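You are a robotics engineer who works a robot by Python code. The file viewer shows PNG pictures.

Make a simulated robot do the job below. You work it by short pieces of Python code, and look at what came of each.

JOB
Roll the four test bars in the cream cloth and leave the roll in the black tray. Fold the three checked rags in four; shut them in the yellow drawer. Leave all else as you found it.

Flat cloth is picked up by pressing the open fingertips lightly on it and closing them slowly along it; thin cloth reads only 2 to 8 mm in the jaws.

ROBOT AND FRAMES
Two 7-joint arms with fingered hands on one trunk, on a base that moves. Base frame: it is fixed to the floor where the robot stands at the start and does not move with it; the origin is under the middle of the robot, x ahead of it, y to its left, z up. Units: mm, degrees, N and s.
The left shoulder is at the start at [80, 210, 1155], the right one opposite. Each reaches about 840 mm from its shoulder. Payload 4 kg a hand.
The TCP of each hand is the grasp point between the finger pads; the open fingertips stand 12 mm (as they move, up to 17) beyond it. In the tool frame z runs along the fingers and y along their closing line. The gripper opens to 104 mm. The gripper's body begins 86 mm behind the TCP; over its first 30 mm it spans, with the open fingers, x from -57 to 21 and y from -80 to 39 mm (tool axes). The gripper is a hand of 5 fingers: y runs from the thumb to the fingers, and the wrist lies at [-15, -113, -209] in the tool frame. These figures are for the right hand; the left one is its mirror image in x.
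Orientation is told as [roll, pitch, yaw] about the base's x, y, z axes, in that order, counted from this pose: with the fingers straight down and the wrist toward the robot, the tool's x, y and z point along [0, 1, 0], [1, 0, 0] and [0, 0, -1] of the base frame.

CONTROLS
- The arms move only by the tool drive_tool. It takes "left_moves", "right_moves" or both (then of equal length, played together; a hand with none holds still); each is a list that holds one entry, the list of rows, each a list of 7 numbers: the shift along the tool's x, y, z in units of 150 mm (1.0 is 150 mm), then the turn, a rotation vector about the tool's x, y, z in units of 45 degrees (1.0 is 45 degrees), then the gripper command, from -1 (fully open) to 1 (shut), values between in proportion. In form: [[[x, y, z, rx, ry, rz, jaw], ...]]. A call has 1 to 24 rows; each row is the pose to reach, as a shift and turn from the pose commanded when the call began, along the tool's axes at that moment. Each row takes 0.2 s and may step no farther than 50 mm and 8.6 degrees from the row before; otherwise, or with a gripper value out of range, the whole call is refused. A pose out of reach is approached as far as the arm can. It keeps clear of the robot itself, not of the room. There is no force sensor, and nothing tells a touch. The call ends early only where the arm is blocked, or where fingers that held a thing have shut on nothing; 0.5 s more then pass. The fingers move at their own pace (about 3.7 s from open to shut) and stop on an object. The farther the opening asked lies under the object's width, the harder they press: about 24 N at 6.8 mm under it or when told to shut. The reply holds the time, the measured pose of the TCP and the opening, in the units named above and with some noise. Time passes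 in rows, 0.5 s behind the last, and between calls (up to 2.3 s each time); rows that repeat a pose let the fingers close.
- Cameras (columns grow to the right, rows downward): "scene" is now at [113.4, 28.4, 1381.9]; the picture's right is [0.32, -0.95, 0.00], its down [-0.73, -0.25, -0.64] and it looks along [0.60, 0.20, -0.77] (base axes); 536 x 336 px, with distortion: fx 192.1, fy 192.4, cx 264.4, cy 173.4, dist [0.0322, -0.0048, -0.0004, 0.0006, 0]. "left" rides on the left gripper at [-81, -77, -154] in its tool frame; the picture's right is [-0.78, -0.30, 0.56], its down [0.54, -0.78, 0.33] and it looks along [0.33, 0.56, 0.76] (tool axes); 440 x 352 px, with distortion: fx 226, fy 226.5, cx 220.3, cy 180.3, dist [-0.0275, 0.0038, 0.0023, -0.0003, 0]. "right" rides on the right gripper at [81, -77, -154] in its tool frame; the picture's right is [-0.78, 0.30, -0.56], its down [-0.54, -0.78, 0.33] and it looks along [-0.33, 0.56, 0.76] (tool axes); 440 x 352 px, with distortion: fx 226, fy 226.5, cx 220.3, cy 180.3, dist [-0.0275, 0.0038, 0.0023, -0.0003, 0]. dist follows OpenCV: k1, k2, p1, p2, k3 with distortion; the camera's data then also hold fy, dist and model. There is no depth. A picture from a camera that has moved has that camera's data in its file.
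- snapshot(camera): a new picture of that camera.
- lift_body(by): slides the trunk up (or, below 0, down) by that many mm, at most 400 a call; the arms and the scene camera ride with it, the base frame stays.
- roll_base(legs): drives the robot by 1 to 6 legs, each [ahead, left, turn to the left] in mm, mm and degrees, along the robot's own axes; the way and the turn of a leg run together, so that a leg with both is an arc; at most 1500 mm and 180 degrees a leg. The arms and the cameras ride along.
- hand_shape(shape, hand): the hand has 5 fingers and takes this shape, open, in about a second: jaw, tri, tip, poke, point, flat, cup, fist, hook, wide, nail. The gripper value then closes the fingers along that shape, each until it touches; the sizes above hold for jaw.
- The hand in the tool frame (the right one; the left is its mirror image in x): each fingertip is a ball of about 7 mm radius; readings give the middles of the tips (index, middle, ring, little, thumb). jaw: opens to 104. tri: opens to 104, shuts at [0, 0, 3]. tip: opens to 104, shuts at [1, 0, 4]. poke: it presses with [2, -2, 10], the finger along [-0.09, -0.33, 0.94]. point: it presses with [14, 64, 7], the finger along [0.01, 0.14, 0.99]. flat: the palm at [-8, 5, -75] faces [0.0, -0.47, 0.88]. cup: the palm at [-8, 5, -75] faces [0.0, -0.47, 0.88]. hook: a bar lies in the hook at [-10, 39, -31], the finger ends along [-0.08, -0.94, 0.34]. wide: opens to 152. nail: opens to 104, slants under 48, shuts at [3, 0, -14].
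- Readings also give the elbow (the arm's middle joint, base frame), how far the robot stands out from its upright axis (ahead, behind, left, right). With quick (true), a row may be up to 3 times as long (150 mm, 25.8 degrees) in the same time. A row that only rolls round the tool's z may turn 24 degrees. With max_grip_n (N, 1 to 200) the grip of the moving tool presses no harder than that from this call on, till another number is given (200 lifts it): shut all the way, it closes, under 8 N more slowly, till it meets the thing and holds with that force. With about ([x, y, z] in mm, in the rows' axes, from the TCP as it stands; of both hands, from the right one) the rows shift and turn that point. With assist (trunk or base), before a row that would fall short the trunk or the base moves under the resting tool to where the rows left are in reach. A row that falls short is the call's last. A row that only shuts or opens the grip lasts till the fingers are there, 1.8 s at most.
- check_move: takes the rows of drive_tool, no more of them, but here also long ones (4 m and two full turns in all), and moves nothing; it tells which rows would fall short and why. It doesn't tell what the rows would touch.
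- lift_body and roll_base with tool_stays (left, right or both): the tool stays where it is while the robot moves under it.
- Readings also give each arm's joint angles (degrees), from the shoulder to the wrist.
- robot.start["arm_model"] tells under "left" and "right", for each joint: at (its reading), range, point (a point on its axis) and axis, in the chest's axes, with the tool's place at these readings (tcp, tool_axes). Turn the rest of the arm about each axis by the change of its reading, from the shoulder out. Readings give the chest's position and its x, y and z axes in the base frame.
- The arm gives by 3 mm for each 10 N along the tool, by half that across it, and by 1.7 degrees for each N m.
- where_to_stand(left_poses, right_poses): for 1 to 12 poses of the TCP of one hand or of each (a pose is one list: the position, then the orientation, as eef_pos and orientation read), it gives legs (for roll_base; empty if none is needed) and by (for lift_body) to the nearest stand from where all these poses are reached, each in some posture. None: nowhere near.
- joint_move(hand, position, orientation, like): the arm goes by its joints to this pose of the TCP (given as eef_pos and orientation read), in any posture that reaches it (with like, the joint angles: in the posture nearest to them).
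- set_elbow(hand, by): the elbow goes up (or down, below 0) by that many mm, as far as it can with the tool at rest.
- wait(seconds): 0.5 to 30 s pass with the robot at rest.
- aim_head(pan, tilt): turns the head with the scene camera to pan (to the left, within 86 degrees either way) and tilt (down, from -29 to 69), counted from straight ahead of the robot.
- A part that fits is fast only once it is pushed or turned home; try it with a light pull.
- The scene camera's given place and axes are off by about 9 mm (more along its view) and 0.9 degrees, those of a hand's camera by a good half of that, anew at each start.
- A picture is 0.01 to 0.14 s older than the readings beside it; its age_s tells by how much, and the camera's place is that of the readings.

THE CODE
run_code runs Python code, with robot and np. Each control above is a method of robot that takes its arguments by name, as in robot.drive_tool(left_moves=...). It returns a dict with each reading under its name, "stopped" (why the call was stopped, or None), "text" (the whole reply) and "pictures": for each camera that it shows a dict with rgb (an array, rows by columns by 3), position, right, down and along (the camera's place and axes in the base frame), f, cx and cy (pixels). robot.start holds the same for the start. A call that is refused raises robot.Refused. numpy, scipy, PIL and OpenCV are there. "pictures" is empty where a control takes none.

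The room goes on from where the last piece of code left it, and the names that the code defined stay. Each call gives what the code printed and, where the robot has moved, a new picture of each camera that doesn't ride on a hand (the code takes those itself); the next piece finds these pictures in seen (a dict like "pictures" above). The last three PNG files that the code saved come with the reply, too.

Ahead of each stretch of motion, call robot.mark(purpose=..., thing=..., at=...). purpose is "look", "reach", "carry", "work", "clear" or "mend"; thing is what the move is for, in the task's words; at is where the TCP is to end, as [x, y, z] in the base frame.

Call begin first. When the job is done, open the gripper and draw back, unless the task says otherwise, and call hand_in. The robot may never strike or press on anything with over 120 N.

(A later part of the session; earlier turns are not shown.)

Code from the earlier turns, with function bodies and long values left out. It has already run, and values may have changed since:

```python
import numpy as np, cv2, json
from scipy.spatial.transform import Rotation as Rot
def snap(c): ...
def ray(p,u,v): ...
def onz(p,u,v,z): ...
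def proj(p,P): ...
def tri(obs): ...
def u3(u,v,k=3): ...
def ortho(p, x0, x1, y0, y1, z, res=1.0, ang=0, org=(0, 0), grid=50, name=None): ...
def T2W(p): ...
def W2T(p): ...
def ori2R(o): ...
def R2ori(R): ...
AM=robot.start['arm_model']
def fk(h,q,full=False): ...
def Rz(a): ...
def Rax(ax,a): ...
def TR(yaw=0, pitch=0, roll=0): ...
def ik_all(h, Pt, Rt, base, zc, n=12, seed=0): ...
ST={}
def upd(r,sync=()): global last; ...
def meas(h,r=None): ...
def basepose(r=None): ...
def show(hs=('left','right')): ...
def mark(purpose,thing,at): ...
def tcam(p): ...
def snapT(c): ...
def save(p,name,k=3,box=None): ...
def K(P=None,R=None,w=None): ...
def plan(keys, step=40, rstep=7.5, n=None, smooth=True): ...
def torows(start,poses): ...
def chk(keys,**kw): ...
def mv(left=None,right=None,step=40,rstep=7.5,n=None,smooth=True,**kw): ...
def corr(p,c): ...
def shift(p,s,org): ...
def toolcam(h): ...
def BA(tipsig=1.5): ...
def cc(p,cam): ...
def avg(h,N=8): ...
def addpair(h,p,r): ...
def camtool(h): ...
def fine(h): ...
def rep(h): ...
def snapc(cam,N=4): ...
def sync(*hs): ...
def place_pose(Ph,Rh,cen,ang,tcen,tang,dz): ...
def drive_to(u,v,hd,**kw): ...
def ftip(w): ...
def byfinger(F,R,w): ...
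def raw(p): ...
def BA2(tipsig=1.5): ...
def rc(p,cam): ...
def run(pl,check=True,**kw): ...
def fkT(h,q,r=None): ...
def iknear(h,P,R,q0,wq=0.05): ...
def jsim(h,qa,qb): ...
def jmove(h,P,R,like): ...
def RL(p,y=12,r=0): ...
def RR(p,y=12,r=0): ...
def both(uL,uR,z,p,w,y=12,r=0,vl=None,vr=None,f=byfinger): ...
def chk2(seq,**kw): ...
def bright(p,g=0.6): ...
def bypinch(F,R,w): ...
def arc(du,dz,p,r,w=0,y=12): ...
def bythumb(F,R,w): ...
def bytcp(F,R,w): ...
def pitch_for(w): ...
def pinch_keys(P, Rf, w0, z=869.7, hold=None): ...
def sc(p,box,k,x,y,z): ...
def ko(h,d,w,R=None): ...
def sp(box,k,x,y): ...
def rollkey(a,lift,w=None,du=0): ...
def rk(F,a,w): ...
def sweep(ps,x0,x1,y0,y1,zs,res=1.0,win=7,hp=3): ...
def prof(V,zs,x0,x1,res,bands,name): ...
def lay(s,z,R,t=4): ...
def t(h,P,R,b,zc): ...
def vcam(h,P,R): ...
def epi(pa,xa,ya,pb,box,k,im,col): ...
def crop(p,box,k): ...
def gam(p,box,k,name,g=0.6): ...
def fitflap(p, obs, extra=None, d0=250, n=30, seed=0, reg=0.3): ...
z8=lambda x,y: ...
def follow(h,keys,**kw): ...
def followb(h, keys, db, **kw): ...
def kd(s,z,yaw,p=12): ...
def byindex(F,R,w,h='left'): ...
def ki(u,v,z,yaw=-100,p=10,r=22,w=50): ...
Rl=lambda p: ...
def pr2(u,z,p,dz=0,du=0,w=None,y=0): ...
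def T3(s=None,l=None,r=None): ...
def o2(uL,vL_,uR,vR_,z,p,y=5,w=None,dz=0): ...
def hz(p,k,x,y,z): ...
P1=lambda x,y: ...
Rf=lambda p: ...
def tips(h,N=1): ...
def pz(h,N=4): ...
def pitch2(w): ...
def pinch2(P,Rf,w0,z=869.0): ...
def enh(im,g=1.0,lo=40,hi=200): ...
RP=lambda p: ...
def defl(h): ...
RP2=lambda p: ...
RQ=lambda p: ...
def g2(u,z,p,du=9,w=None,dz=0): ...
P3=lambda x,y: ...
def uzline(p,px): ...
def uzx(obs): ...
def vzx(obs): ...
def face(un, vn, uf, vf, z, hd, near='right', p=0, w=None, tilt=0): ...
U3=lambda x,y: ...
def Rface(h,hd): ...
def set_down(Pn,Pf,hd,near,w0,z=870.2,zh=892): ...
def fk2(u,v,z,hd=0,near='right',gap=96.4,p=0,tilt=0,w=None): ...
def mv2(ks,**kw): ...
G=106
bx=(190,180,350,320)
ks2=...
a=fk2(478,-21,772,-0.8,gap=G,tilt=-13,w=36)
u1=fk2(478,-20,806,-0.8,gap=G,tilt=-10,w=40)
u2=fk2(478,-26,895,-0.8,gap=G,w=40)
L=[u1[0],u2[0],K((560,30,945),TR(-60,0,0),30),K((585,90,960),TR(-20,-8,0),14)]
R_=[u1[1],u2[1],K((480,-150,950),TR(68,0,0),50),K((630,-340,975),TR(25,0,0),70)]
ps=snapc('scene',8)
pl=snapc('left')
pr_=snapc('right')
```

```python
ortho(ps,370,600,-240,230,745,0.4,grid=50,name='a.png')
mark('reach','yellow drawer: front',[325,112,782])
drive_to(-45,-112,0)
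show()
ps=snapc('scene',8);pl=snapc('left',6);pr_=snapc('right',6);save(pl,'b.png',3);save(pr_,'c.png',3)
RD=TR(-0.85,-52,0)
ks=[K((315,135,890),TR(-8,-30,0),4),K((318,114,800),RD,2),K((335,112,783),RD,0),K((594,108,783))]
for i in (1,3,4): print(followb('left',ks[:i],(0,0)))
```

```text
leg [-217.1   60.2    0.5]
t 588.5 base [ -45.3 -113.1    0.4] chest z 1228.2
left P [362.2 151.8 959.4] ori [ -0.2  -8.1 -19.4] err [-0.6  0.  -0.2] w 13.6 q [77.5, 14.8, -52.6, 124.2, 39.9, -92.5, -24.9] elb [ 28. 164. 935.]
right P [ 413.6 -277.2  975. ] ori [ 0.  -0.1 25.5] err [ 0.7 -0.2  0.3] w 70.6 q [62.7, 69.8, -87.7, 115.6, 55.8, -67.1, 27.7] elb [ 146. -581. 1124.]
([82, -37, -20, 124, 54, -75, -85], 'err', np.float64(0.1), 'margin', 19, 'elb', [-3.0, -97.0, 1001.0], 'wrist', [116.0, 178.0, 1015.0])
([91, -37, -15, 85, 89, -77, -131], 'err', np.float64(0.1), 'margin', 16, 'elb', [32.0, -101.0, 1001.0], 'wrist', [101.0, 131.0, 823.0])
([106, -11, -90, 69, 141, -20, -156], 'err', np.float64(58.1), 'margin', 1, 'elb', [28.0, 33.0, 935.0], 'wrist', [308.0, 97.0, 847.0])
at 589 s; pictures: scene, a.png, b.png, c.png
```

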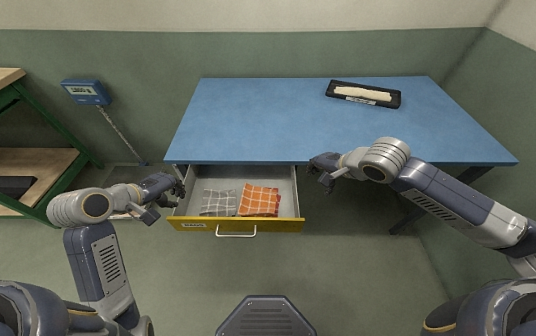

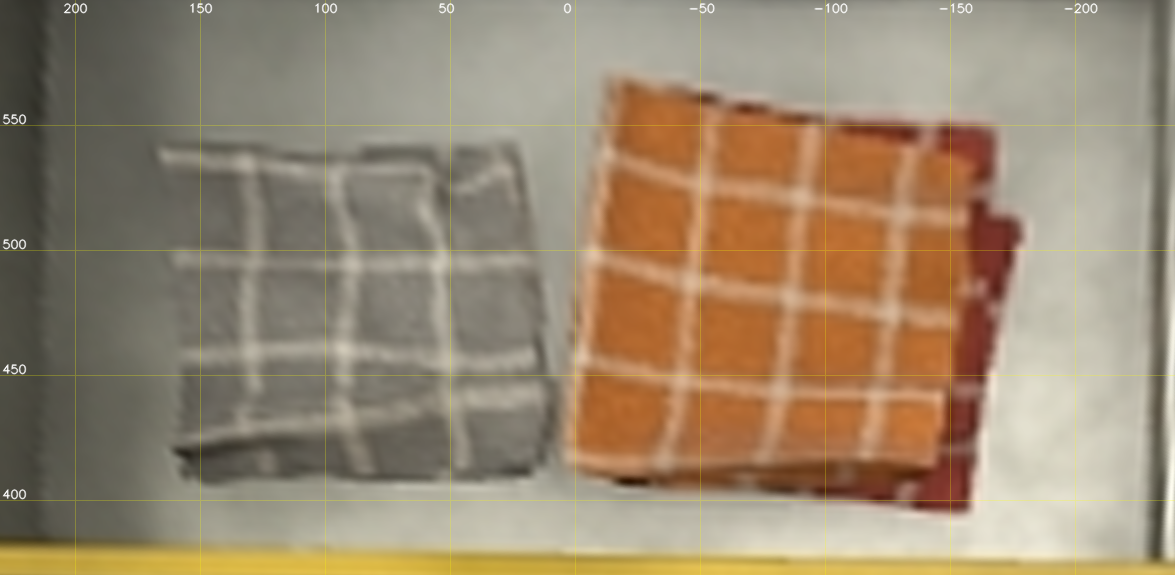

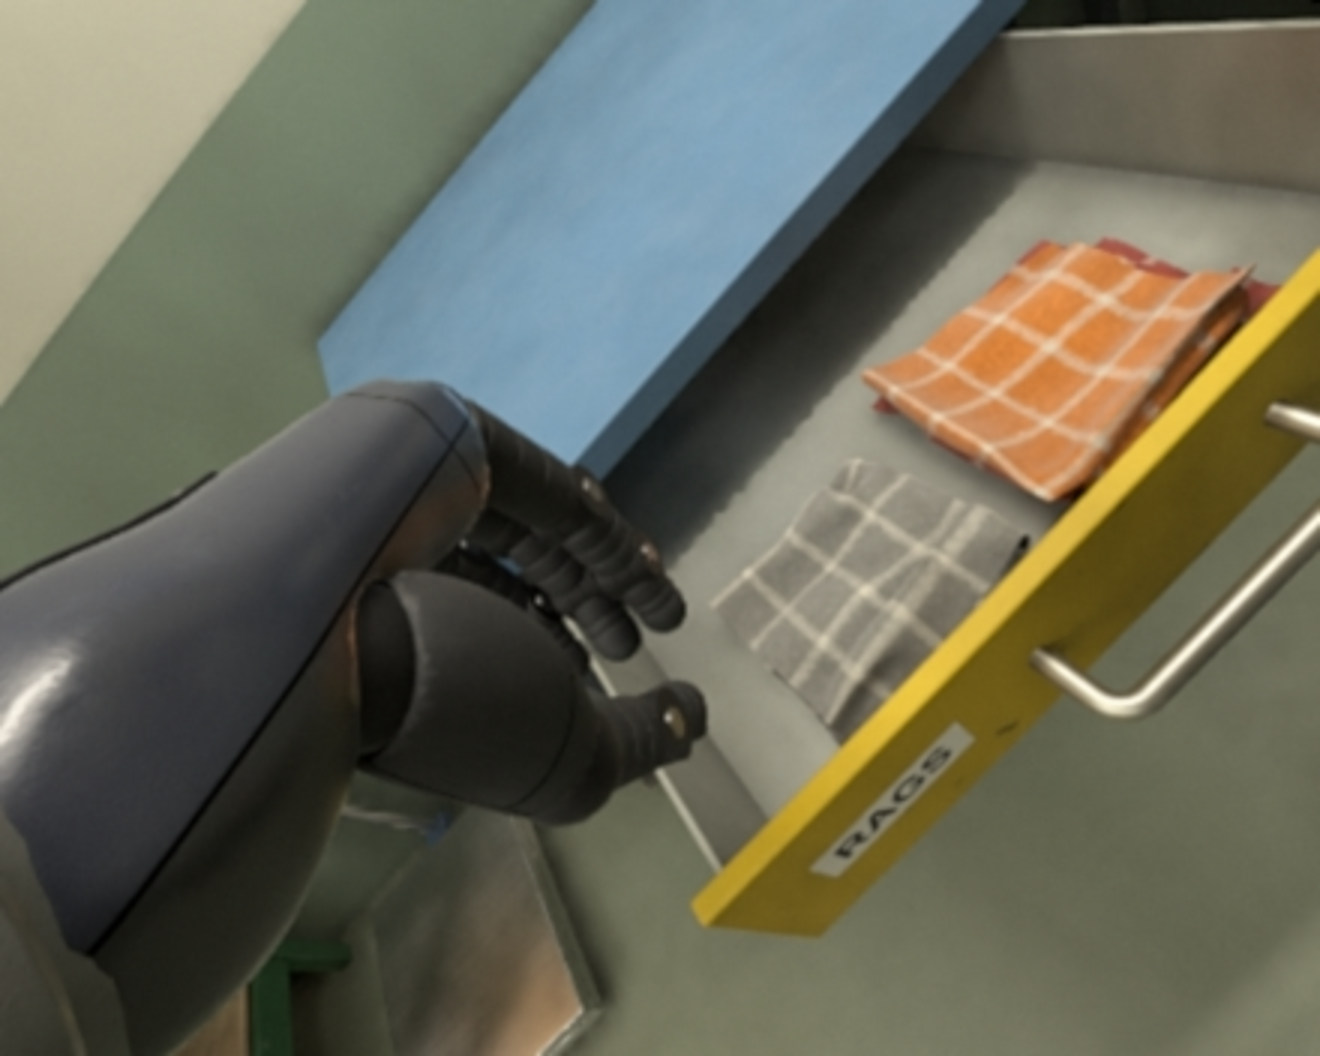

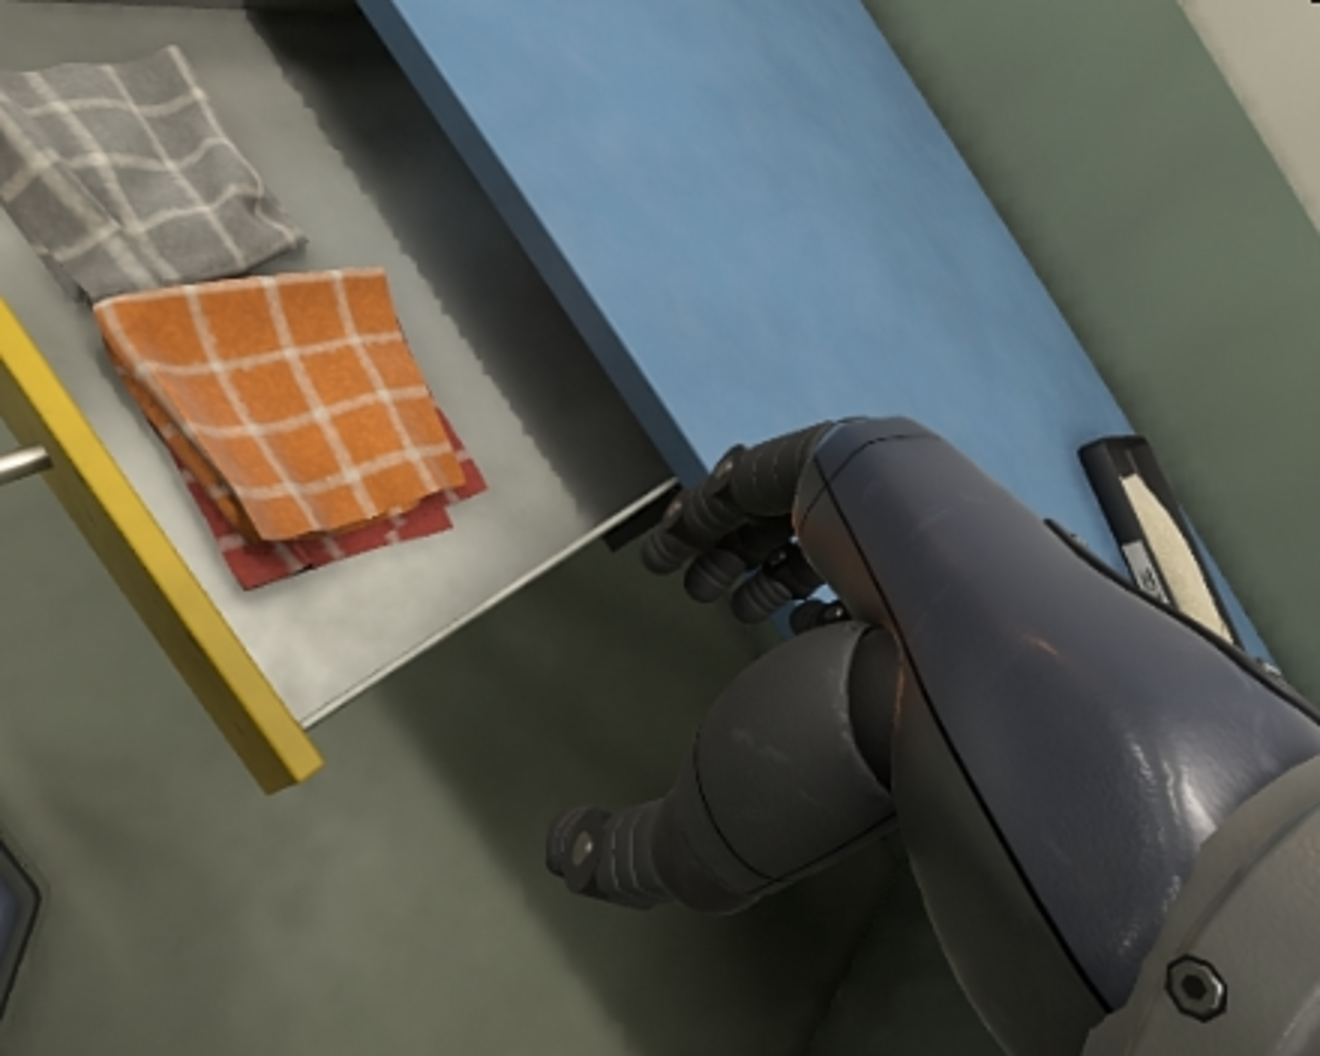

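```python
for p_ in(-52,-42):
    RD=TR(-0.85,p_,0)
    ks=[K((335,-215,900),TR(12,-24,0),30),K((312,-135,805),RD,4),K((332,-128,783),RD,0),K((594,-132,783))]
    for i in (1,3,4): print(p_,followb('right',ks[:i],(0,0)))
    r=chk({'right':ks})
print('front now',hz(pr_,3,322,768,829),hz(pl,3,692,905,829),hz(pl,3,705,926,829))
```

```text
-52 ([89, 43, -143, 128, -30, -58, 67], 'err', np.float64(0.1), 'margin', 4, 'elb', [26.0, -540.0, 1019.0], 'wrist', [154.0, -269.0, 1045.0])
-52 ([14, 31, -135, 75, -51, -106, 127], 'err', np.float64(4.6), 'margin', 1, 'elb', [192.0, -378.0, 979.0], 'wrist', [97.0, -140.0, 822.0])
-52 ([-1, 47, -113, 40, -40, -68, 139], 'err', np.float64(4.6), 'margin', 1, 'elb', [259.0, -336.0, 1031.0], 'wrist', [359.0, -144.0, 822.0])
18 rows: right hand would fall short: row 6, 7, 8, 9 (row 6: joint 3 at its end (1 is at the shoulder); short by 19.0 mm and 4.0 degrees; another posture of the arm reaches the last pose; with assist the robot looks for a place from which the rows are in reach)
right fingertips at the last pose, as now bent (base frame): [[632.0, 59.0, 814.0], [638.0, 43.0, 814.0], [639.0, 26.0, 817.0], [633.0, 10.0, 823.0], [584.0, 39.0, 748.0]]
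-42 ([89, 43, -143, 128, -30, -58, 67], 'err', np.float64(0.1), 'margin', 4, 'elb', [26.0, -540.0, 1019.0], 'wrist', [154.0, -269.0, 1045.0])
-42 ([38, 25, -137, 85, -59, -91, 114], 'err', np.float64(0.3), 'margin', 1, 'elb', [136.0, -422.0, 963.0], 'wrist', [107.0, -140.0, 863.0])
-42 ([7, 43, -96, 49, -46, -56, 121], 'err', np.float64(0.3), 'margin', 1, 'elb', [235.0, -369.0, 1010.0], 'wrist', [369.0, -144.0, 863.0])
17 rows: every row is in reach
right fingertips at the last pose, as now bent (base frame): [[637.0, 61.0, 808.0], [642.0, 44.0, 809.0], [644.0, 27.0, 812.0], [640.0, 11.0, 820.0], [578.0, 37.0, 753.0]]
front now [ 362. -251.  829.] [369. 241. 829.] [359. 240. 829.]
at 589 s; pictures: scene
```

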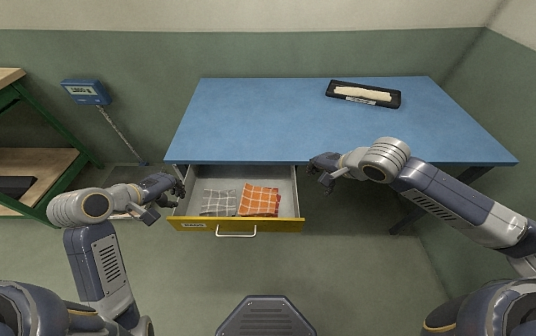

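```python
for v_,y_,p_,mid in[(-170,6,-40,(375,-235,905,14,-14)),(-200,6,-40,(375,-250,905,14,-14)),(-130,6,-36,(370,-200,905,14,-12)),(-170,6,-36,(360,-215,890,12,-14))]:
    RD=TR(y_,p_,0)
    ks=[K(mid[:3],TR(mid[3],mid[4],0),30),K((322,v_-4,835),TR(y_,p_+6,0),6),K((328,v_,790),RD,0),K((590,v_-4,790))]
    print(v_,y_,p_,followb('right',ks[:3],(0,0)),'\n   ',followb('right',ks,(0,0)))
```

```text
-170 6 -40 ([32, 42, -146, 94, -45, -96, 122], 'err', np.float64(12.4), 'margin', 1, 'elb', [208.0, -444.0, 1015.0], 'wrist', [114.0, -191.0, 882.0]) 
    ([20, 54, -118, 60, -39, -52, 129], 'err', np.float64(12.4), 'margin', 1, 'elb', [260.0, -425.0, 1058.0], 'wrist', [371.0, -212.0, 877.0])
-200 6 -40 ([36, 43, -146, 96, -44, -95, 119], 'err', np.float64(29.9), 'margin', 1, 'elb', [202.0, -459.0, 1019.0], 'wrist', [123.0, -198.0, 890.0]) 
    ([28, 51, -116, 62, -46, -48, 127], 'err', np.float64(29.9), 'margin', 1, 'elb', [236.0, -451.0, 1047.0], 'wrist', [371.0, -242.0, 877.0])
-130 6 -36 ([57, 28, -146, 94, -60, -77, 106], 'err', np.float64(0.1), 'margin', 1, 'elb', [109.0, -458.0, 970.0], 'wrist', [116.0, -167.0, 893.0]) 
    ([17, 41, -91, 58, -44, -43, 107], 'err', np.float64(0.1), 'margin', 1, 'elb', [216.0, -400.0, 1002.0], 'wrist', [378.0, -171.0, 893.0])
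-170 6 -36 ([35, 43, -146, 97, -43, -92, 120], 'err', np.float64(8.2), 'margin', 1, 'elb', [207.0, -456.0, 1021.0], 'wrist', [120.0, -197.0, 897.0]) 
    ([20, 57, -119, 62, -31, -50, 126], 'err', np.float64(8.2), 'margin', 1, 'elb', [269.0, -427.0, 1072.0], 'wrist', [378.0, -211.0, 893.0])
at 589 s; pictures: none, as the robot has not moved
```

```python
rep('left'); rep('right')
p=snapc('scene',4)
save(p,'s.png',2)
```

```text
left P [362.8 151.8 959.6] err [0. 0. 0.] roterr [-0.  0.  0.] w 13.6 tipz [958.  957.9 961.4 973.8 955.1] tips [[-6, 14, 4], [11, 14, 4], [27, 15, 0], [41, 17, -12], [1, -14, 3]] chest 1228.2 t 588.5
right P [ 412.9 -277.1  974.7] err [ 0. -0.  0.] roterr [-0.  0. -0.] w 70.6 tipz [970.7 971.2 974.9 986.7 971.5] tips [[6, 42, 4], [-11, 42, 4], [-28, 42, 0], [-42, 40, -12], [0, -44, 3]] chest 1228.2 t 588.5
at 589 s; pictures: s.png
```

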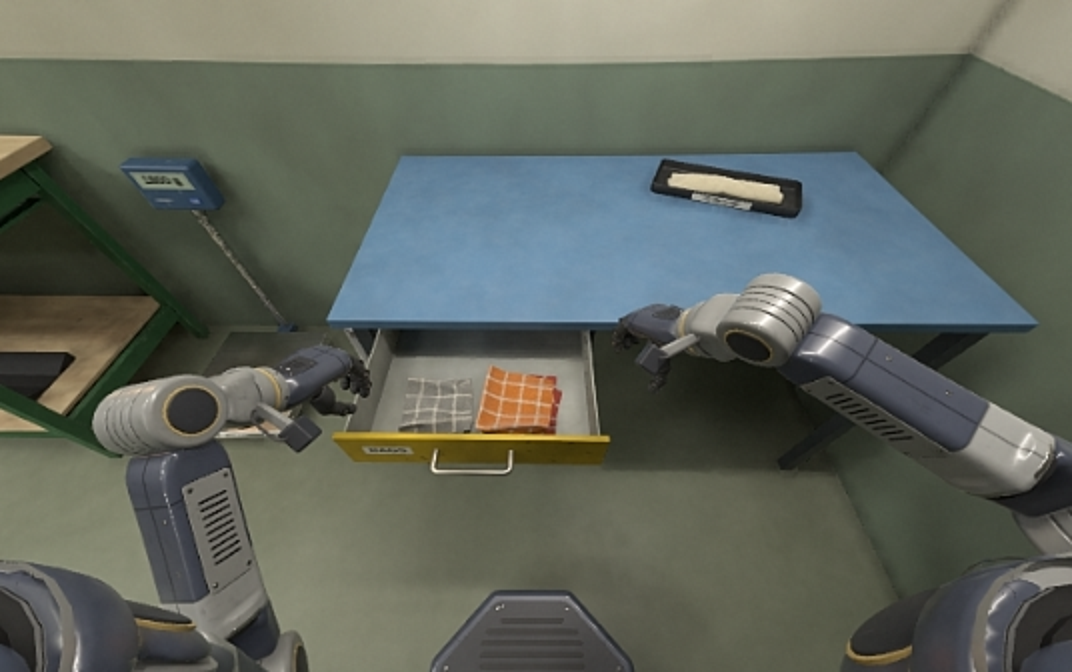

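```python
gam(p,(170,165,320,245),6,'d.png',1.0) if False else None
RD=TR(-0.85,-42,0)
keys=[K((335,-215,900),TR(12,-24,0),30),K((312,-135,805),RD,4),K((332,-128,783),RD,0),K((592,-132,783))]
r=chk({'right':keys})
for i in range(1,5):
    print(followb('right',keys[:i],(0,0)))
print(AM['right']['range'])
```

```text
17 rows: every row is in reach
right fingertips at the last pose, as now bent (base frame): [[635.0, 60.0, 808.0], [641.0, 44.0, 809.0], [643.0, 27.0, 812.0], [638.0, 11.0, 820.0], [576.0, 37.0, 753.0]]
([89, 43, -143, 128, -30, -58, 67], 'err', np.float64(0.1), 'margin', 4, 'elb', [26.0, -540.0, 1019.0], 'wrist', [154.0, -269.0, 1045.0])
([31, 31, -140, 91, -53, -101, 115], 'err', np.float64(0.7), 'margin', 1, 'elb', [170.0, -420.0, 978.0], 'wrist', [87.0, -147.0, 885.0])
([38, 25, -137, 85, -59, -91, 114], 'err', np.float64(0.3), 'margin', 1, 'elb', [136.0, -422.0, 963.0], 'wrist', [107.0, -140.0, 863.0])
([8, 43, -96, 50, -46, -56, 121], 'err', np.float64(0.3), 'margin', 1, 'elb', [234.0, -370.0, 1009.0], 'wrist', [367.0, -144.0, 863.0])
[[-107.0, 107.0], [-66.0, 124.0], [-147.0, 147.0], [2.0, 147.0], [-164.0, 164.0], [-115.0, 115.0], [-172.0, 172.0]]
at 589 s; pictures: scene
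```

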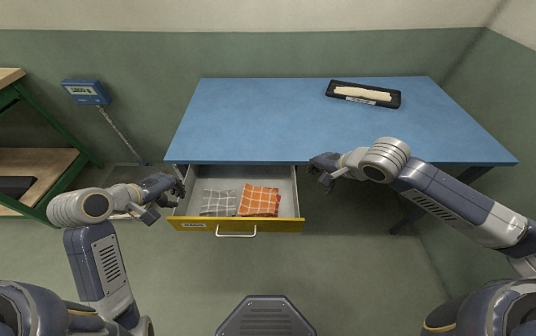

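```python
tips=np.array([[6,7,4],[-11,7,4],[-27,8,0],[-42,10,-12],[0,-8,3]],float)
for yaw in (12,20,28):
  for pit in (-30,-36,-42):
    RD=TR(yaw,pit,0)
    off=(tips@RD.T)
    keys=[K((335,-225,900),TR(yaw+3,pit*0.55,0),30),K((312,-150,805),RD,4),K((332,-140,783),RD,0),K((592,-144,783))]
    r=robot.check_move(right_moves=[torows(ST['right'],plan({'right':keys})['right'])])
    print(yaw,pit,'lead u',(off[:,0]+7).round(1),r['text'][:90].replace('\n',' '))
    for i in (2,4): print('   ',followb('right',keys[:i],(0,0)))
```

```text
12 -30 lead u [13.6 17.2 19.4 18.3  1.7] right hand would fall short: row 7 (row 7: joint 3 at its end (1 is at the shoulder); shor
    ([36, 47, -146, 105, -39, -86, 114], 'err', np.float64(3.0), 'margin', 1, 'elb', [215.0, -468.0, 1037.0], 'wrist', [118.0, -203.0, 932.0])
    ([17, 60, -118, 60, -24, -41, 121], 'err', np.float64(3.0), 'margin', 1, 'elb', [281.0, -415.0, 1084.0], 'wrist', [397.0, -201.0, 908.0])
12 -36 lead u [13.6 17.1 18.9 16.7  2.4] right hand would fall short: row 5, 6, 7, 8 (row 5: joint 3 at its end (1 is at the should
    ([31, 45, -146, 102, -42, -92, 117], 'err', np.float64(13.2), 'margin', 1, 'elb', [221.0, -448.0, 1029.0], 'wrist', [109.0, -193.0, 914.0])
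    ([17, 57, -119, 58, -35, -45, 129], 'err', np.float64(12.0), 'margin', 1, 'elb', [274.0, -412.0, 1071.0], 'wrist', [385.0, -203.0, 886.0])
12 -42 lead u [13.5 17.  18.4 15.1  3.1] right hand would fall short: row 6, 7, 8, 9, 10 (row 6: joint 3 at its end (1 is at the sh
    ([26, 43, -146, 97, -45, -98, 120], 'err', np.float64(22.8), 'margin', 1, 'elb', [223.0, -428.0, 1019.0], 'wrist', [100.0, -185.0, 892.0])
    ([15, 54, -121, 55, -44, -51, 138], 'err', np.float64(20.2), 'margin', 1, 'elb', [271.0, -404.0, 1062.0], 'wrist', [376.0, -205.0, 863.0])
20 -30 lead u [12.5 18.3 22.7 23.9  1.9] right hand would fall short: row 6, 7, 8 (row 6: joint 3 at its end (1 is at the shoulder)
    ([45, 48, -146, 107, -42, -73, 107], 'err', np.float64(13.1), 'margin', 1, 'elb', [192.0, -498.0, 1041.0], 'wrist', [136.0, -220.0, 940.0])
    ([22, 57, -113, 59, -36, -29, 119], 'err', np.float64(13.1), 'margin', 1, 'elb', [263.0, -436.0, 1070.0], 'wrist', [406.0, -228.0, 908.0])
20 -36 lead u [12.5 18.3 22.3 22.3  2.6] right hand would fall short: row 5, 6, 7, 8, 9 (row 5: joint 3 at its end (1 is at the sho
    ([41, 47, -146, 104, -46, -78, 110], 'err', np.float64(24.9), 'margin', 1, 'elb', [201.0, -481.0, 1034.0], 'wrist', [129.0, -210.0, 925.0])
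    ([22, 55, -117, 57, -49, -35, 134], 'err', np.float64(24.9), 'margin', 1, 'elb', [261.0, -432.0, 1065.0], 'wrist', [395.0, -232.0, 886.0])
20 -42 lead u [12.4 18.2 21.8 20.8  3.3] right hand would fall short: row 5, 6, 7, 8, 9, 10, 11 (row 5: joint 3 at its end (1 is at
    ([35, 44, -146, 99, -49, -86, 115], 'err', np.float64(34.7), 'margin', 1, 'elb', [210.0, -457.0, 1025.0], 'wrist', [119.0, -197.0, 904.0])
    ([22, 51, -114, 54, -63, -39, 141], 'err', np.float64(34.7), 'margin', 1, 'elb', [246.0, -429.0, 1044.0], 'wrist', [386.0, -235.0, 863.0])
28 -30 lead u [11.3 19.3 25.8 29.1  2.2] right hand would fall short: row 6, 7, 8 (row 6: joint 3 at its end (1 is at the shoulder)
    ([59, 49, -146, 108, -46, -52, 99], 'err', np.float64(16.9), 'margin', 1, 'elb', [146.0, -532.0, 1043.0], 'wrist', [157.0, -249.0, 944.0])
    ([27, 52, -104, 57, -50, -15, 119], 'err', np.float64(16.9), 'margin', 1, 'elb', [239.0, -448.0, 1048.0], 'wrist', [420.0, -253.0, 908.0])
28 -36 lead u [11.3 19.2 25.4 27.6  2.8] right hand would fall short: row 5, 6, 7, 8, 9 (row 5: joint 3 at its end (1 is at the sho
    ([59, 48, -146, 106, -52, -53, 103], 'err', np.float64(30.5), 'margin', 1, 'elb', [145.0, -528.0, 1038.0], 'wrist', [158.0, -247.0, 933.0])
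    ([26, 53, -111, 55, -71, -23, 144], 'err', np.float64(30.5), 'margin', 1, 'elb', [244.0, -446.0, 1052.0], 'wrist', [409.0, -258.0, 886.0])
28 -42 lead u [11.1 19.1 24.9 26.2  3.5] right hand would fall short: row 6, 7, 8, 9, 10, 11 (row 6: joint 1, 3 at its end (1 is at
    ([58, 46, -146, 103, -59, -53, 108], 'err', np.float64(43.4), 'margin', 1, 'elb', [144.0, -522.0, 1031.0], 'wrist', [160.0, -244.0, 919.0])
    ([26, 50, -112, 52, -84, -31, 156], 'err', np.float64(43.4), 'margin', 1, 'elb', [238.0, -441.0, 1042.0], 'wrist', [401.0, -263.0, 863.0])
at 589 s; pictures: scene
```

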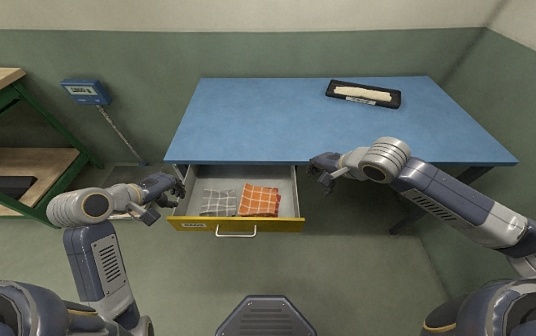

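```python
qa=np.array(last['right_joint angles'])
lo,hi=np.array(AM['right']['range']).T
for like in ([20,5,-40,82,-52,-24,59],[40,20,-60,100,-10,-50,50],[45,30,-70,105,0,-60,50]):
  for P0,R0 in (((312,-150,850),TR(10,-34,0)),):
    qb,e=iknear('right',np.array(P0,float),R0,np.array(like,float))
    print('qb',qb.round(),round(e,1))
    jsim('right',qa,qb)
    q=qb.copy()
    for P_ in [(318,-140,800),(335,-138,783),(420,-139,783),(500,-140,783),(590,-142,783)]:
        q,e=iknear('right',np.array(P_,float),TR(10,-38,0),q)
        pts=fkT('right',q)[2]
        print('   ',P_,q.round(),round(e,1),'elb',pts[3].round(),'wr',pts[5].round())
```

```text
qb [  4. -38. -30. 112. -80. -16.  65.] 0.2
0.0 [ 412. -279.  976.] [-0. -0. 25.] wrist [ 315. -341. 1185.] elb [ 146. -582. 1124.]
0.17 [ 473. -196. 1026.] [  8. -23.  20.] wrist [ 315. -300. 1172.] elb [ 160. -521. 1039.]
0.33 [ 501. -157. 1061.] [ 20. -37.   6.] wrist [ 307. -266. 1147.] elb [ 139. -447.  975.]
0.5 [ 503. -150. 1054.] [ 31. -41.  -9.] wrist [ 288. -237. 1108.] elb [  84. -377.  937.]
0.67 [ 474. -151. 1004.] [ 30. -41. -16.] wrist [ 250. -211. 1058.] elb [   5. -328.  929.]
0.83 [ 411. -150.  930.] [ 18. -40.  -9.] wrist [ 190. -196. 1005.] elb [ -84. -309.  951.]
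1.0 [ 312. -150.  850.] [  0. -34.  10.] wrist [ 107. -201.  960.] elb [-166. -322. 1002.]
    (318, -140, 800) [ -15.  -29.  -23.   98. -105.  -28.  102.] 0.2 elb [-121. -373.  975.] wr [ 106. -193.  895.]
    (335, -138, 783) [ -15.  -25.  -22.   93. -106.  -28.  105.] 0.0 elb [-104. -369.  964.] wr [ 123. -191.  878.]
    (420, -139, 783) [-10. -12. -20.  86. -92. -21.  94.] 0.1 elb [ -44. -345.  938.] wr [ 208. -192.  878.]
    (500, -140, 783) [ -9.   2. -19.  75. -82. -17.  87.] 0.1 elb [  25. -331.  928.] wr [ 288. -193.  878.]
    (590, -142, 783) [ -8.  18. -18.  57. -83. -14.  93.] 0.1 elb [ 110. -318.  937.] wr [ 378. -195.  878.]
qb [ 23. -46. -34. 112. -44.  -2.  19.] 0.2
0.0 [ 412. -279.  976.] [-0. -0. 25.] wrist [ 315. -341. 1185.] elb [ 146. -582. 1124.]
0.17 [ 463. -197. 1020.] [  8. -22.  24.] wrist [ 315. -313. 1166.] elb [ 146. -524. 1034.]
0.33 [ 492. -163. 1052.] [ 18. -38.  14.] wrist [ 308. -289. 1137.] elb [ 117. -449.  968.]
0.5 [ 498. -161. 1045.] [ 26. -44.  -0.] wrist [ 290. -266. 1095.] elb [  60. -372.  932.]
0.67 [ 474. -167.  995.] [ 25. -45.  -8.] wrist [ 253. -241. 1046.] elb [ -18. -307.  932.]
0.83 [ 413. -165.  922.] [ 14. -41.  -4.] wrist [ 193. -217.  997.] elb [-103. -264.  967.]
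1.0 [ 312. -150.  850.] [  0. -34.  10.] wrist [ 107. -202.  960.] elb [-182. -247. 1032.]
    (318, -140, 800) [ 33. -45. -33.  98. -42.  15.  14.] 0.1 elb [-163. -211. 1030.] wr [ 106. -193.  895.]
    (335, -138, 783) [ 36. -42. -35.  93. -41.  16.  13.] 0.0 elb [-145. -209. 1015.] wr [ 123. -191.  878.]
    (420, -139, 783) [ 48. -27. -51.  86. -39.   6.  16.] 0.0 elb [ -78. -225.  967.] wr [ 208. -192.  878.]
    (500, -140, 783) [ 80. -18. -84.  75. -37.   1.  19.] 0.1 elb [  -3. -235.  943.] wr [ 287. -193.  878.]
    (590, -142, 783) [106. -33. -90.  65. -87.  11.  48.] 33.7 elb [  57. -163.  975.] wr [ 343. -182.  884.]
qb [ 23. -46. -34. 112. -39.  -2.  14.] 0.2
0.0 [ 412. -279.  976.] [-0. -0. 25.] wrist [ 315. -341. 1185.] elb [ 146. -582. 1124.]
0.17 [ 461. -196. 1019.] [  8. -22.  25.] wrist [ 315. -313. 1166.] elb [ 146. -524. 1034.]
0.33 [ 489. -160. 1051.] [ 17. -38.  15.] wrist [ 308. -290. 1137.] elb [ 117. -449.  968.]
0.5 [ 495. -157. 1044.] [ 25. -44.   2.] wrist [ 290. -266. 1095.] elb [  60. -372.  932.]
0.67 [ 473. -163.  995.] [ 25. -45.  -6.] wrist [ 253. -241. 1045.] elb [ -18. -306.  932.]
0.83 [ 412. -162.  922.] [ 14. -41.  -3.] wrist [ 193. -217.  997.] elb [-103. -263.  967.]
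1.0 [ 312. -150.  850.] [  0. -34.  10.] wrist [ 107. -202.  960.] elb [-182. -246. 1032.]
    (318, -140, 800) [ 32. -45. -33.  98. -37.  15.  10.] 0.0 elb [-164. -217. 1027.] wr [ 106. -193.  895.]
    (335, -138, 783) [ 35. -41. -35.  93. -37.  15.  10.] 0.0 elb [-146. -215. 1012.] wr [ 123. -191.  878.]
    (420, -139, 783) [ 47. -27. -51.  86. -34.   6.  12.] 0.0 elb [ -78. -228.  966.] wr [ 208. -192.  878.]
    (500, -140, 783) [ 80. -18. -85.  75. -33.   1.  14.] 0.1 elb [  -3. -236.  943.] wr [ 287. -193.  878.]
    (590, -142, 783) [106. -33. -90.  65. -87.  11.  48.] 33.7 elb [  57. -163.  975.] wr [ 343. -182.  884.]
at 589 s; pictures: none, as the robot has not moved
```

```python
def nullscan(h,P,R,q0,n=40,sg=1):
    out=[];q=np.array(q0,float);prev=None
    for i in range(n):
        J=np.zeros((6,7));p0,r0,_=fkT(h,q)
        for j in range(7):
            d=np.zeros(7);d[j]=0.01;p1,r1,_=fkT(h,q+d);J[:,j]=np.r_[p1-p0,200*Rot.from_matrix(r1@r0.T).as_rotvec()]/0.01
        v=np.linalg.svd(J)[2][-1]
        if prev is None: v=v*sg*np.sign(v[1])
        elif v@prev<0: v=-v
        prev=v;q,e=iknear(h,P,R,q+8*v)
        if e>2: break
        out.append(q.copy())
    return out
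P0=np.array((312,-150,850.));R0=TR(10,-34,0)
qb,_=iknear('right',P0,R0,np.array([4,-38,-30,112,-80,-16,65.]))
for q in nullscan('right',P0,R0,qb,40,1)[::2]:
    Ps=np.array([fkT('right',(1-t)*qa+t*q)[0] for t in np.linspace(0,1,21)])
    L=np.linalg.norm(np.diff(Ps,axis=0),axis=1).sum()
    print(q.round(),'elb',fkT('right',q)[2][3].round(),'len',round(L),'mid',Ps[10].round())
print('at present pose')
for q in nullscan('right',ST['right'][0],ST['right'][1],qa,30,-1)[::2]:
    print(q.round(),'elb',fkT('right',q)[2][3].round())
```

```text
[ -2. -36. -28. 112. -79. -20.  68.] elb [-158. -340.  996.] len 480 mid [ 499. -137. 1054.]
[-14. -33. -23. 112. -78. -28.  71.] elb [-137. -375.  986.] len 497 mid [ 489. -111. 1055.]
[-26. -30. -18. 112. -76. -34.  75.] elb [-114. -405.  979.] len 519 mid [ 478.  -86. 1056.]
[-39. -29. -11. 112. -74. -40.  77.] elb [ -90. -429.  974.] len 546 mid [ 464.  -61. 1057.]
[-52. -28.  -4. 112. -71. -46.  80.] elb [ -63. -449.  972.] len 578 mid [ 448.  -37. 1056.]
[-64. -28.   3. 112. -69. -52.  83.] elb [ -36. -466.  972.] len 615 mid [ 429.  -14. 1053.]
[-77. -29.  10. 112. -67. -57.  85.] elb [  -6. -480.  974.] len 661 mid [ 406.    9. 1046.]
[-90. -30.  17. 112. -64. -63.  89.] elb [  27. -491.  978.] len 717 mid [ 378.   31. 1036.]
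[-102.  -33.   23.  112.  -61.  -69.   92.] elb [  63. -498.  985.] len 786 mid [ 345.   51. 1021.]
[-106.  -33.   25.  112.  -59.  -71.   93.] elb [  76. -499.  988.] len 812 mid [ 332.   57. 1016.]
[-106.  -33.   25.  112.  -59.  -71.   93.] elb [  76. -499.  988.] len 812 mid [ 332.   57. 1016.]
[-106.  -33.   25.  112.  -59.  -71.   93.] elb [  76. -499.  988.] len 812 mid [ 332.   57. 1016.]
[-106.  -33.   25.  112.  -59.  -71.   93.] elb [  76. -499.  988.] len 812 mid [ 332.   57. 1016.]
[-106.  -33.   25.  112.  -59.  -71.   93.] elb [  76. -499.  988.] len 812 mid [ 332.   57. 1016.]
[-106.  -33.   25.  112.  -59.  -71.   93.] elb [  76. -499.  988.] len 812 mid [ 332.   57. 1016.]
[-106.  -33.   25.  112.  -59.  -71.   93.] elb [  76. -499.  988.] len 812 mid [ 332.   57. 1016.]
[-106.  -33.   25.  112.  -59.  -71.   93.] elb [  76. -499.  988.] len 812 mid [ 332.   57. 1016.]
[-106.  -33.   25.  112.  -59.  -71.   93.] elb [  76. -499.  988.] len 812 mid [ 332.   57. 1016.]
[-106.  -33.   25.  112.  -59.  -71.   93.] elb [  76. -499.  988.] len 812 mid [ 332.   57. 1016.]
[-106.  -33.   25.  112.  -59.  -71.   93.] elb [  76. -499.  988.] len 812 mid [ 332.   57. 1016.]
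at present pose
[ 62.  65. -85. 115.  54. -71.  25.] elb [ 145. -571. 1099.]
[ 60.  55. -78. 115.  49. -79.  19.] elb [ 139. -545. 1054.]
[ 57.  47. -70. 115.  44. -85.  12.] elb [ 135. -512. 1017.]
[ 52.  39. -61. 115.  39. -91.   6.] elb [ 133. -477.  989.]
[ 45.  33. -51. 115.  35. -95.   0.] elb [ 132. -443.  970.]
[ 37.  29. -40. 115.  30. -98.  -5.] elb [ 131. -413.  958.]
[  28.   26.  -29.  115.   26. -101.   -9.] elb [ 132. -386.  951.]
[  19.   24.  -18.  115.   23. -102.  -13.] elb [ 132. -363.  947.]
[   9.   24.   -6.  115.   19. -104.  -17.] elb [ 133. -341.  945.]
[  -1.   24.    5.  115.   16. -105.  -21.] elb [ 134. -319.  945.]
[ -11.   24.   17.  115.   12. -106.  -25.] elb [ 136. -298.  947.]
[ -20.   26.   28.  115.    8. -107.  -29.] elb [ 138. -274.  951.]
[ -29.   29.   39.  115.    4. -107.  -35.] elb [ 140. -249.  958.]
[ -37.   33.   50.  115.   -2. -107.  -40.] elb [ 144. -220.  969.]
[ -44.   38.   59.  115.   -8. -107.  -47.] elb [ 148. -188.  986.]
at 589 s; pictures: none, as the robot has not moved
```

```python
def follow_q(h,keys,q):
    em=0;mg=999;out=[]
    for P_,R,w in plan({h:keys})[h]:
        q,e=iknear(h,P_,R,q);em=max(em,e);mg=min(mg,np.minimum(q-lo,hi-q).min());pts=fkT(h,q)[2]
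        out.append((P_.round(),q.round(),pts[3].round(),pts[5].round()))
    return em,mg,out
RD=TR(10,-38,0)
keys=[K((335,-215,900),TR(16,-20,0),30),K((312,-145,805),RD,4),K((330,-138,783),RD,0),K((590,-142,783))]
for q0 in ([57,47,-70,115,44,-85,12],[52,39,-61,115,39,-91,6],[45,33,-51,115,35,-95,0],[37,29,-40,115,30,-98,-5]):
    em,mg,out=follow_q('right',keys,np.array(q0,float))
    print(q0,'err',round(em,1),'margin',round(mg))
    for o in out[2::3]+[out[-1]]: print('    ',*o)
```

```text
[57, 47, -70, 115, 44, -85, 12] err 7.7 margin 1
     [ 347. -231.  920.] [  93.   36. -124.  131.    5.  -61.   30.] [   7. -506.  990.] [ 196. -296. 1093.]
     [ 319. -176.  853.] [  49.   53. -146.  117.  -39.  -81.  105.] [ 190. -517. 1060.] [ 129. -232.  984.]
     [ 330. -138.  783.] [  27.   44. -146.   93.  -43.  -92.  124.] [ 226. -431. 1024.] [ 118. -191.  878.]
     [ 406. -138.  783.] [  25.   50. -138.   87.  -39.  -80.  126.] [ 244. -436. 1045.] [ 193. -191.  878.]
     [ 506. -140.  783.] [  20.   55. -129.   74.  -34.  -65.  129.] [ 267. -424. 1068.] [ 294. -192.  878.]
     [ 590. -142.  783.] [  13.   58. -124.   57.  -32.  -51.  134.] [ 284. -398. 1079.] [ 378. -195.  878.]
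[52, 39, -61, 115, 39, -91, 6] err 33.7 margin 1
     [ 347. -231.  920.] [ 51. -24. -48. 131.   7. -67. -32.] [ -65. -227.  961.] [ 196. -296. 1093.]
     [ 319. -176.  853.] [ 27. -44. -30. 117.  20. -16. -46.] [-171. -234. 1026.] [ 127. -236.  982.]
     [ 330. -138.  783.] [ 18. -35. -33.  93.  23.  14. -40.] [-147. -280.  991.] [ 118. -191.  878.]
     [ 406. -138.  783.] [ 35. -25. -45.  87.  25.   6. -42.] [ -88. -257.  961.] [ 193. -191.  878.]
     [ 506. -140.  783.] [ 84. -17. -90.  74.  26.   1. -43.] [   4. -241.  941.] [ 294. -192.  878.]
     [ 590. -142.  783.] [ 106.  -33.  -90.   65.   89.  -11. -128.] [  57. -162.  976.] [ 344. -183.  886.]
[45, 33, -51, 115, 35, -95, 0] err 33.7 margin 1
     [ 347. -231.  920.] [ 45. -22. -43. 131.   7. -67. -28.] [ -66. -246.  955.] [ 196. -296. 1093.]
     [ 319. -176.  853.] [ 25. -44. -30. 117.  16. -16. -40.] [-171. -242. 1023.] [ 127. -236.  982.]
     [ 330. -138.  783.] [ 19. -35. -33.  93.  18.  14. -36.] [-148. -274.  993.] [ 118. -191.  878.]
     [ 406. -138.  783.] [ 36. -25. -46.  87.  20.   6. -38.] [ -88. -254.  962.] [ 193. -191.  878.]
     [ 506. -140.  783.] [ 84. -17. -89.  74.  21.   1. -38.] [   4. -240.  941.] [ 294. -192.  878.]
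     [ 590. -142.  783.] [106. -32. -90.  65. -86.  11.  47.] [  57. -163.  975.] [ 343. -181.  884.]
[37, 29, -40, 115, 30, -98, -5] err 33.7 margin 1
     [ 347. -231.  920.] [ 36. -19. -37. 131.   7. -66. -24.] [ -67. -267.  950.] [ 196. -296. 1093.]
     [ 319. -176.  853.] [ 22. -43. -29. 117.  10. -15. -33.] [-171. -253. 1019.] [ 127. -236.  982.]
     [ 330. -138.  783.] [ 21. -36. -34.  93.  12.  13. -30.] [-149. -267.  995.] [ 118. -191.  878.]
     [ 406. -138.  783.] [ 37. -25. -46.  87.  13.   6. -32.] [ -89. -251.  963.] [ 193. -191.  878.]
     [ 506. -140.  783.] [ 84. -17. -89.  74.  14.   1. -32.] [   4. -240.  941.] [ 294. -192.  878.]
     [ 590. -142.  783.] [106. -32. -90.  65. -86.  11.  47.] [  57. -163.  975.] [ 343. -181.  884.]
at 589 s; pictures: none, as the robot has not moved
```

```python
for yaw,p1,v0 in ((-0.85,-32,-128),(-0.85,-36,-128),(4,-32,-128),(-0.85,-32,-118),(4,-32,-118),(-4,-34,-125)):
    keys=[K((335,-210,900),TR(10,-18,0),30),K((310,v0-7,808),TR(yaw,p1+1,0),4),K((326,v0,783),TR(yaw,p1,0),0),K((590,v0-4,783),TR(-0.85,-44,0))]
    r=robot.check_move(right_moves=[torows(ST['right'],plan({'right':keys})['right'])])
    em,mg,out=follow_q('right',keys,qa.astype(float))
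    j3=min(o[1][2] for o in out)
    print(yaw,p1,v0,r['text'][:60].replace('\n',' '),'| err',round(em,1),'j3min',j3,'wr',min((np.hypot(o[3][0]+45,o[3][1]+113).round(),) for o in out),out[-1][1])
```

```text
-0.85 -32 -128 every row is in reach right fingertips at the last pose, as  | err 0.1 j3min -146.0 wr (np.float64(154.0),) [  7.  36. -82.  49. -60. -52. 119.]
-0.85 -36 -128 every row is in reach right fingertips at the last pose, as  | err 0.1 j3min -146.0 wr (np.float64(146.0),) [  7.  37. -85.  49. -58. -53. 120.]
4 -32 -128 every row is in reach right fingertips at the last pose, as  | err 0.1 j3min -146.0 wr (np.float64(159.0),) [  7.  38. -88.  49. -55. -55. 120.]
-0.85 -32 -118 every row is in reach right fingertips at the last pose, as  | err 31.4 j3min -146.0 wr (np.float64(152.0),) [ 106.  -31. -101.   58. -163.  -16.  133.]
4 -32 -118 every row is in reach right fingertips at the last pose, as  | err 0.1 j3min -146.0 wr (np.float64(156.0),) [  4.  37. -82.  47. -58. -53. 119.]
-4 -34 -125 every row is in reach right fingertips at the last pose, as  | err 31.2 j3min -146.0 wr (np.float64(146.0),) [ 106.  -31. -101.   59. -163.  -15.  134.]
at 589 s; pictures: scene
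```

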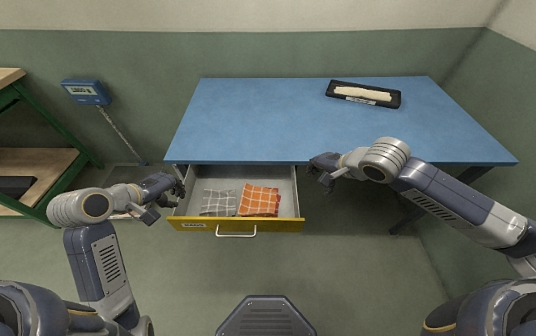

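```python
mark('reach','yellow drawer',(326,-128,783))
r=mv(right=[K((335,-210,900),TR(10,-18,0),20),K((310,-135,808),TR(4,-31,0),0),K((326,-128,783),TR(4,-32,0),0)],step=30,n=[None,None,2],max_grip_n=14)
show(('right',));rep('right')
print(chk({'right':[K((570,-132,783),TR(-0.85,-44,0)),K((591.5,-132.3,783))]}) is None)
save(snapc('right',2),'r.png',2)
```

```text
t 592.1 base [ -45.3 -113.1    0.4] chest z 1227.8
right P [ 326.9 -126.6  783.9] ori [ -0.2 -32.    4.1] err [0.9 1.4 0.9] w 0.0 q [50.7, 27.8, -141.4, 94.8, -53.4, -79.8, 104.0] elb [ 121. -449.  970.]
right P [ 326.2 -126.6  783.7] err [0.2 1.4 0.7] roterr [-0.1 -0.  -0. ] w 0.0 tipz [783.1 781.8 785.5 797.  778.1] tips [[5, 4, 3], [-10, 2, 4], [-28, 4, 0], [-42, 6, -12], [0, -6, 3]] chest 1227.8 t 592.1
8 rows: every row is in reach
right fingertips at the last pose, as now bent (base frame): [[608.0, 52.0, 784.0], [611.0, 36.0, 782.0], [615.0, 18.0, 786.0], [613.0, 2.0, 796.0], [603.0, 44.0, 777.0]]
False
at 592 s; pictures: scene, r.png
```

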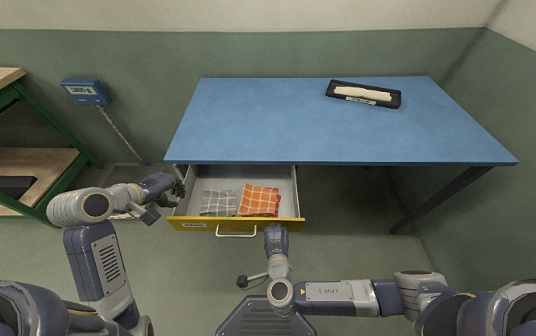

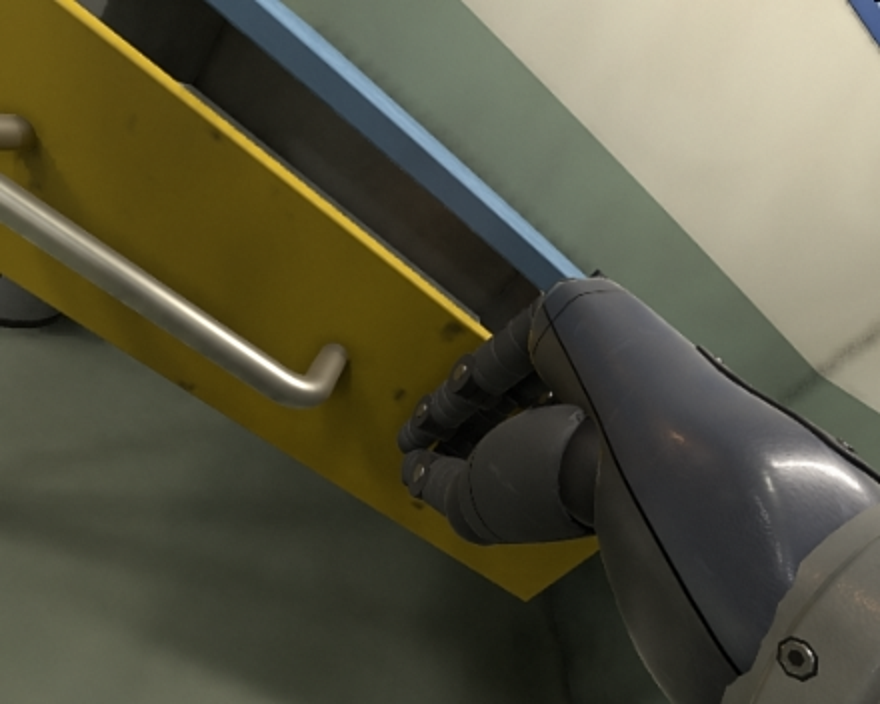

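```python
mark('work','yellow drawer',(593,-132,783))
r=mv(right=[K((350,-128.4,783),TR(3.5,-34,0)),K((570,-132,783),TR(-0.85,-44,0)),K((593,-132.3,783))],step=26,n=[2,None,3])
show(('right',));rep('right')
try: print(defl('right'))
except Exception as e: print(e)
pr=snapc('right',3);save(pr,'r.png',2)
ps=snapc('scene',4);save(ps,'s.png',2)
```

```text
t 595.2 base [ -45.3 -113.1    0.4] chest z 1227.8
right P [ 591.7 -130.4  784.2] ori [  0.1 -44.1  -1. ] err [-1.3  1.9  1.2] w 0.0 q [7.4, 37.1, -85.0, 49.2, -57.4, -53.6, 119.4] elb [ 209. -364.  988.]
right P [ 591.3 -130.8  784.2] err [-1.7  1.5  1.2] roterr [ 0.1 -0.1 -0.2] w 0.0 tipz [784.8 782.1 786.5 796.9 778. ] tips [[5, 4, 3], [-11, 0, 3], [-28, 4, 0], [-42, 6, -12], [0, -6, 3]] chest 1227.8 t 595.2
(-0.13, 1.15)
at 602 s; pictures: scene, r.png, s.png
```

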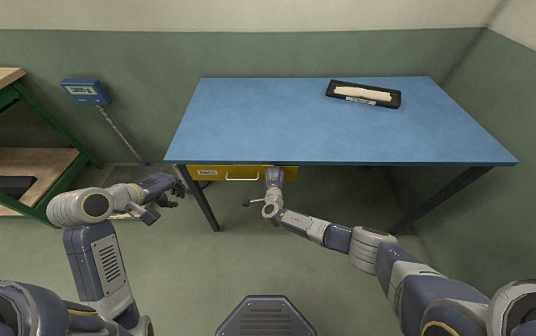

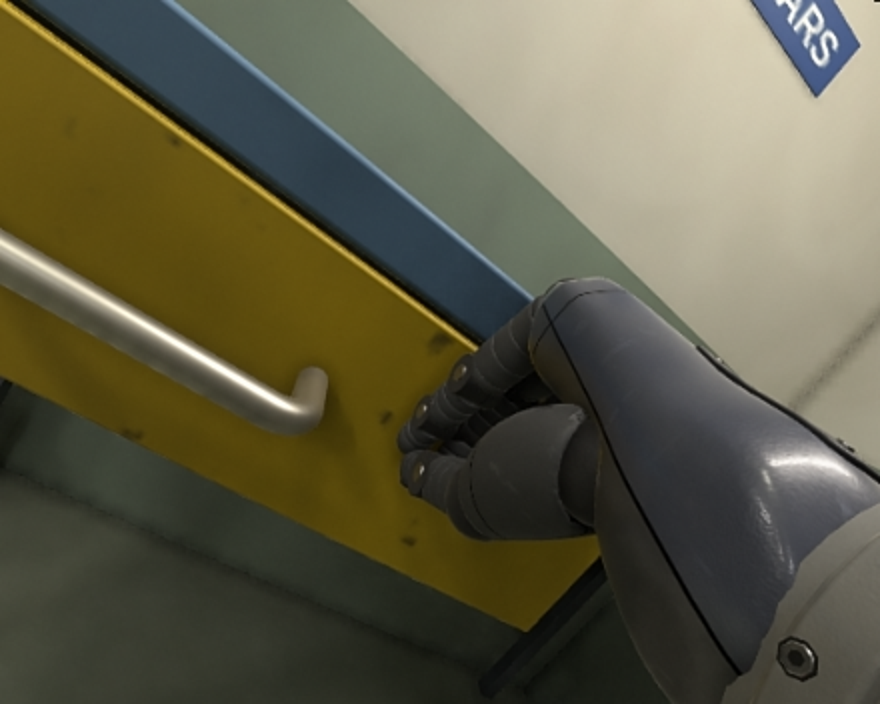

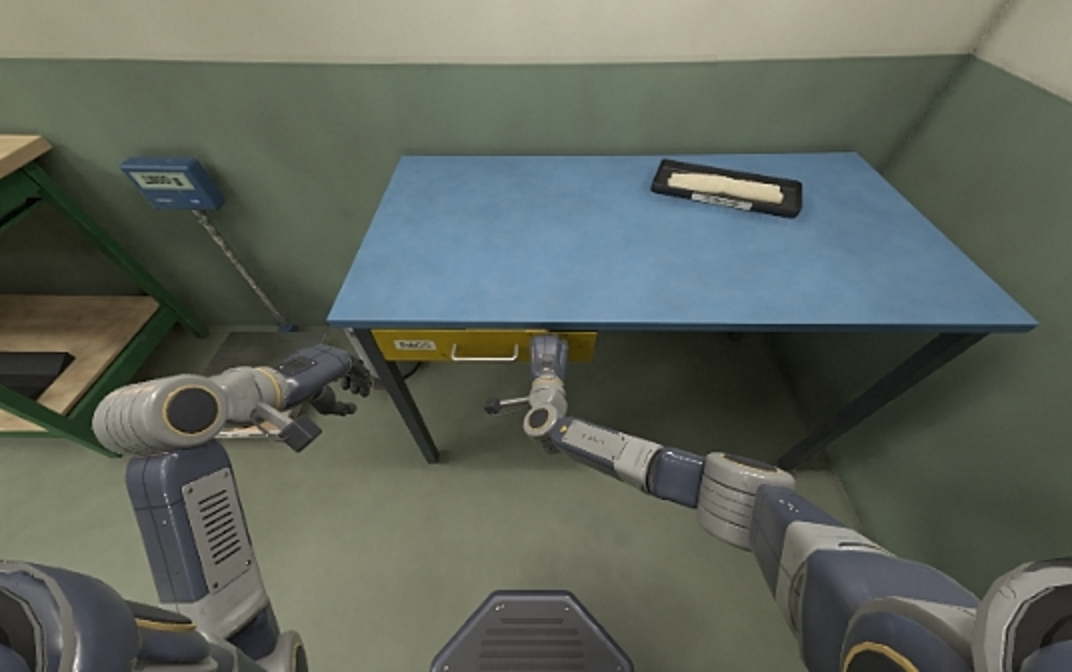

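```python
gam(pr,(0,0,260,230),4,'g.png',0.7)
for nm,pix,z in (('panel top',(200,149),829),('panel top',(400,294),829),('panel bottom',(200,466),720),('panel bottom',(400,566),720),('corner',(526,630),720),('post',(314,382),781),('bar',(100,305),781),('table top',(300,105),861),('table top',(450,229),861)):
    print(nm,np.round(hz(pr,2,pix[0],pix[1],z),1))
```

```text
panel top [596.  -6. 829.]
panel top [599. -84. 829.]
panel bottom [610. -62. 720.]
panel bottom [ 607. -166.  720.]
corner [ 603. -253.  720.]
post [601. -78. 781.]
bar [567. -13. 781.]
table top [624. -17. 861.]
table top [625. -90. 861.]
at 602 s; pictures: g.png
```

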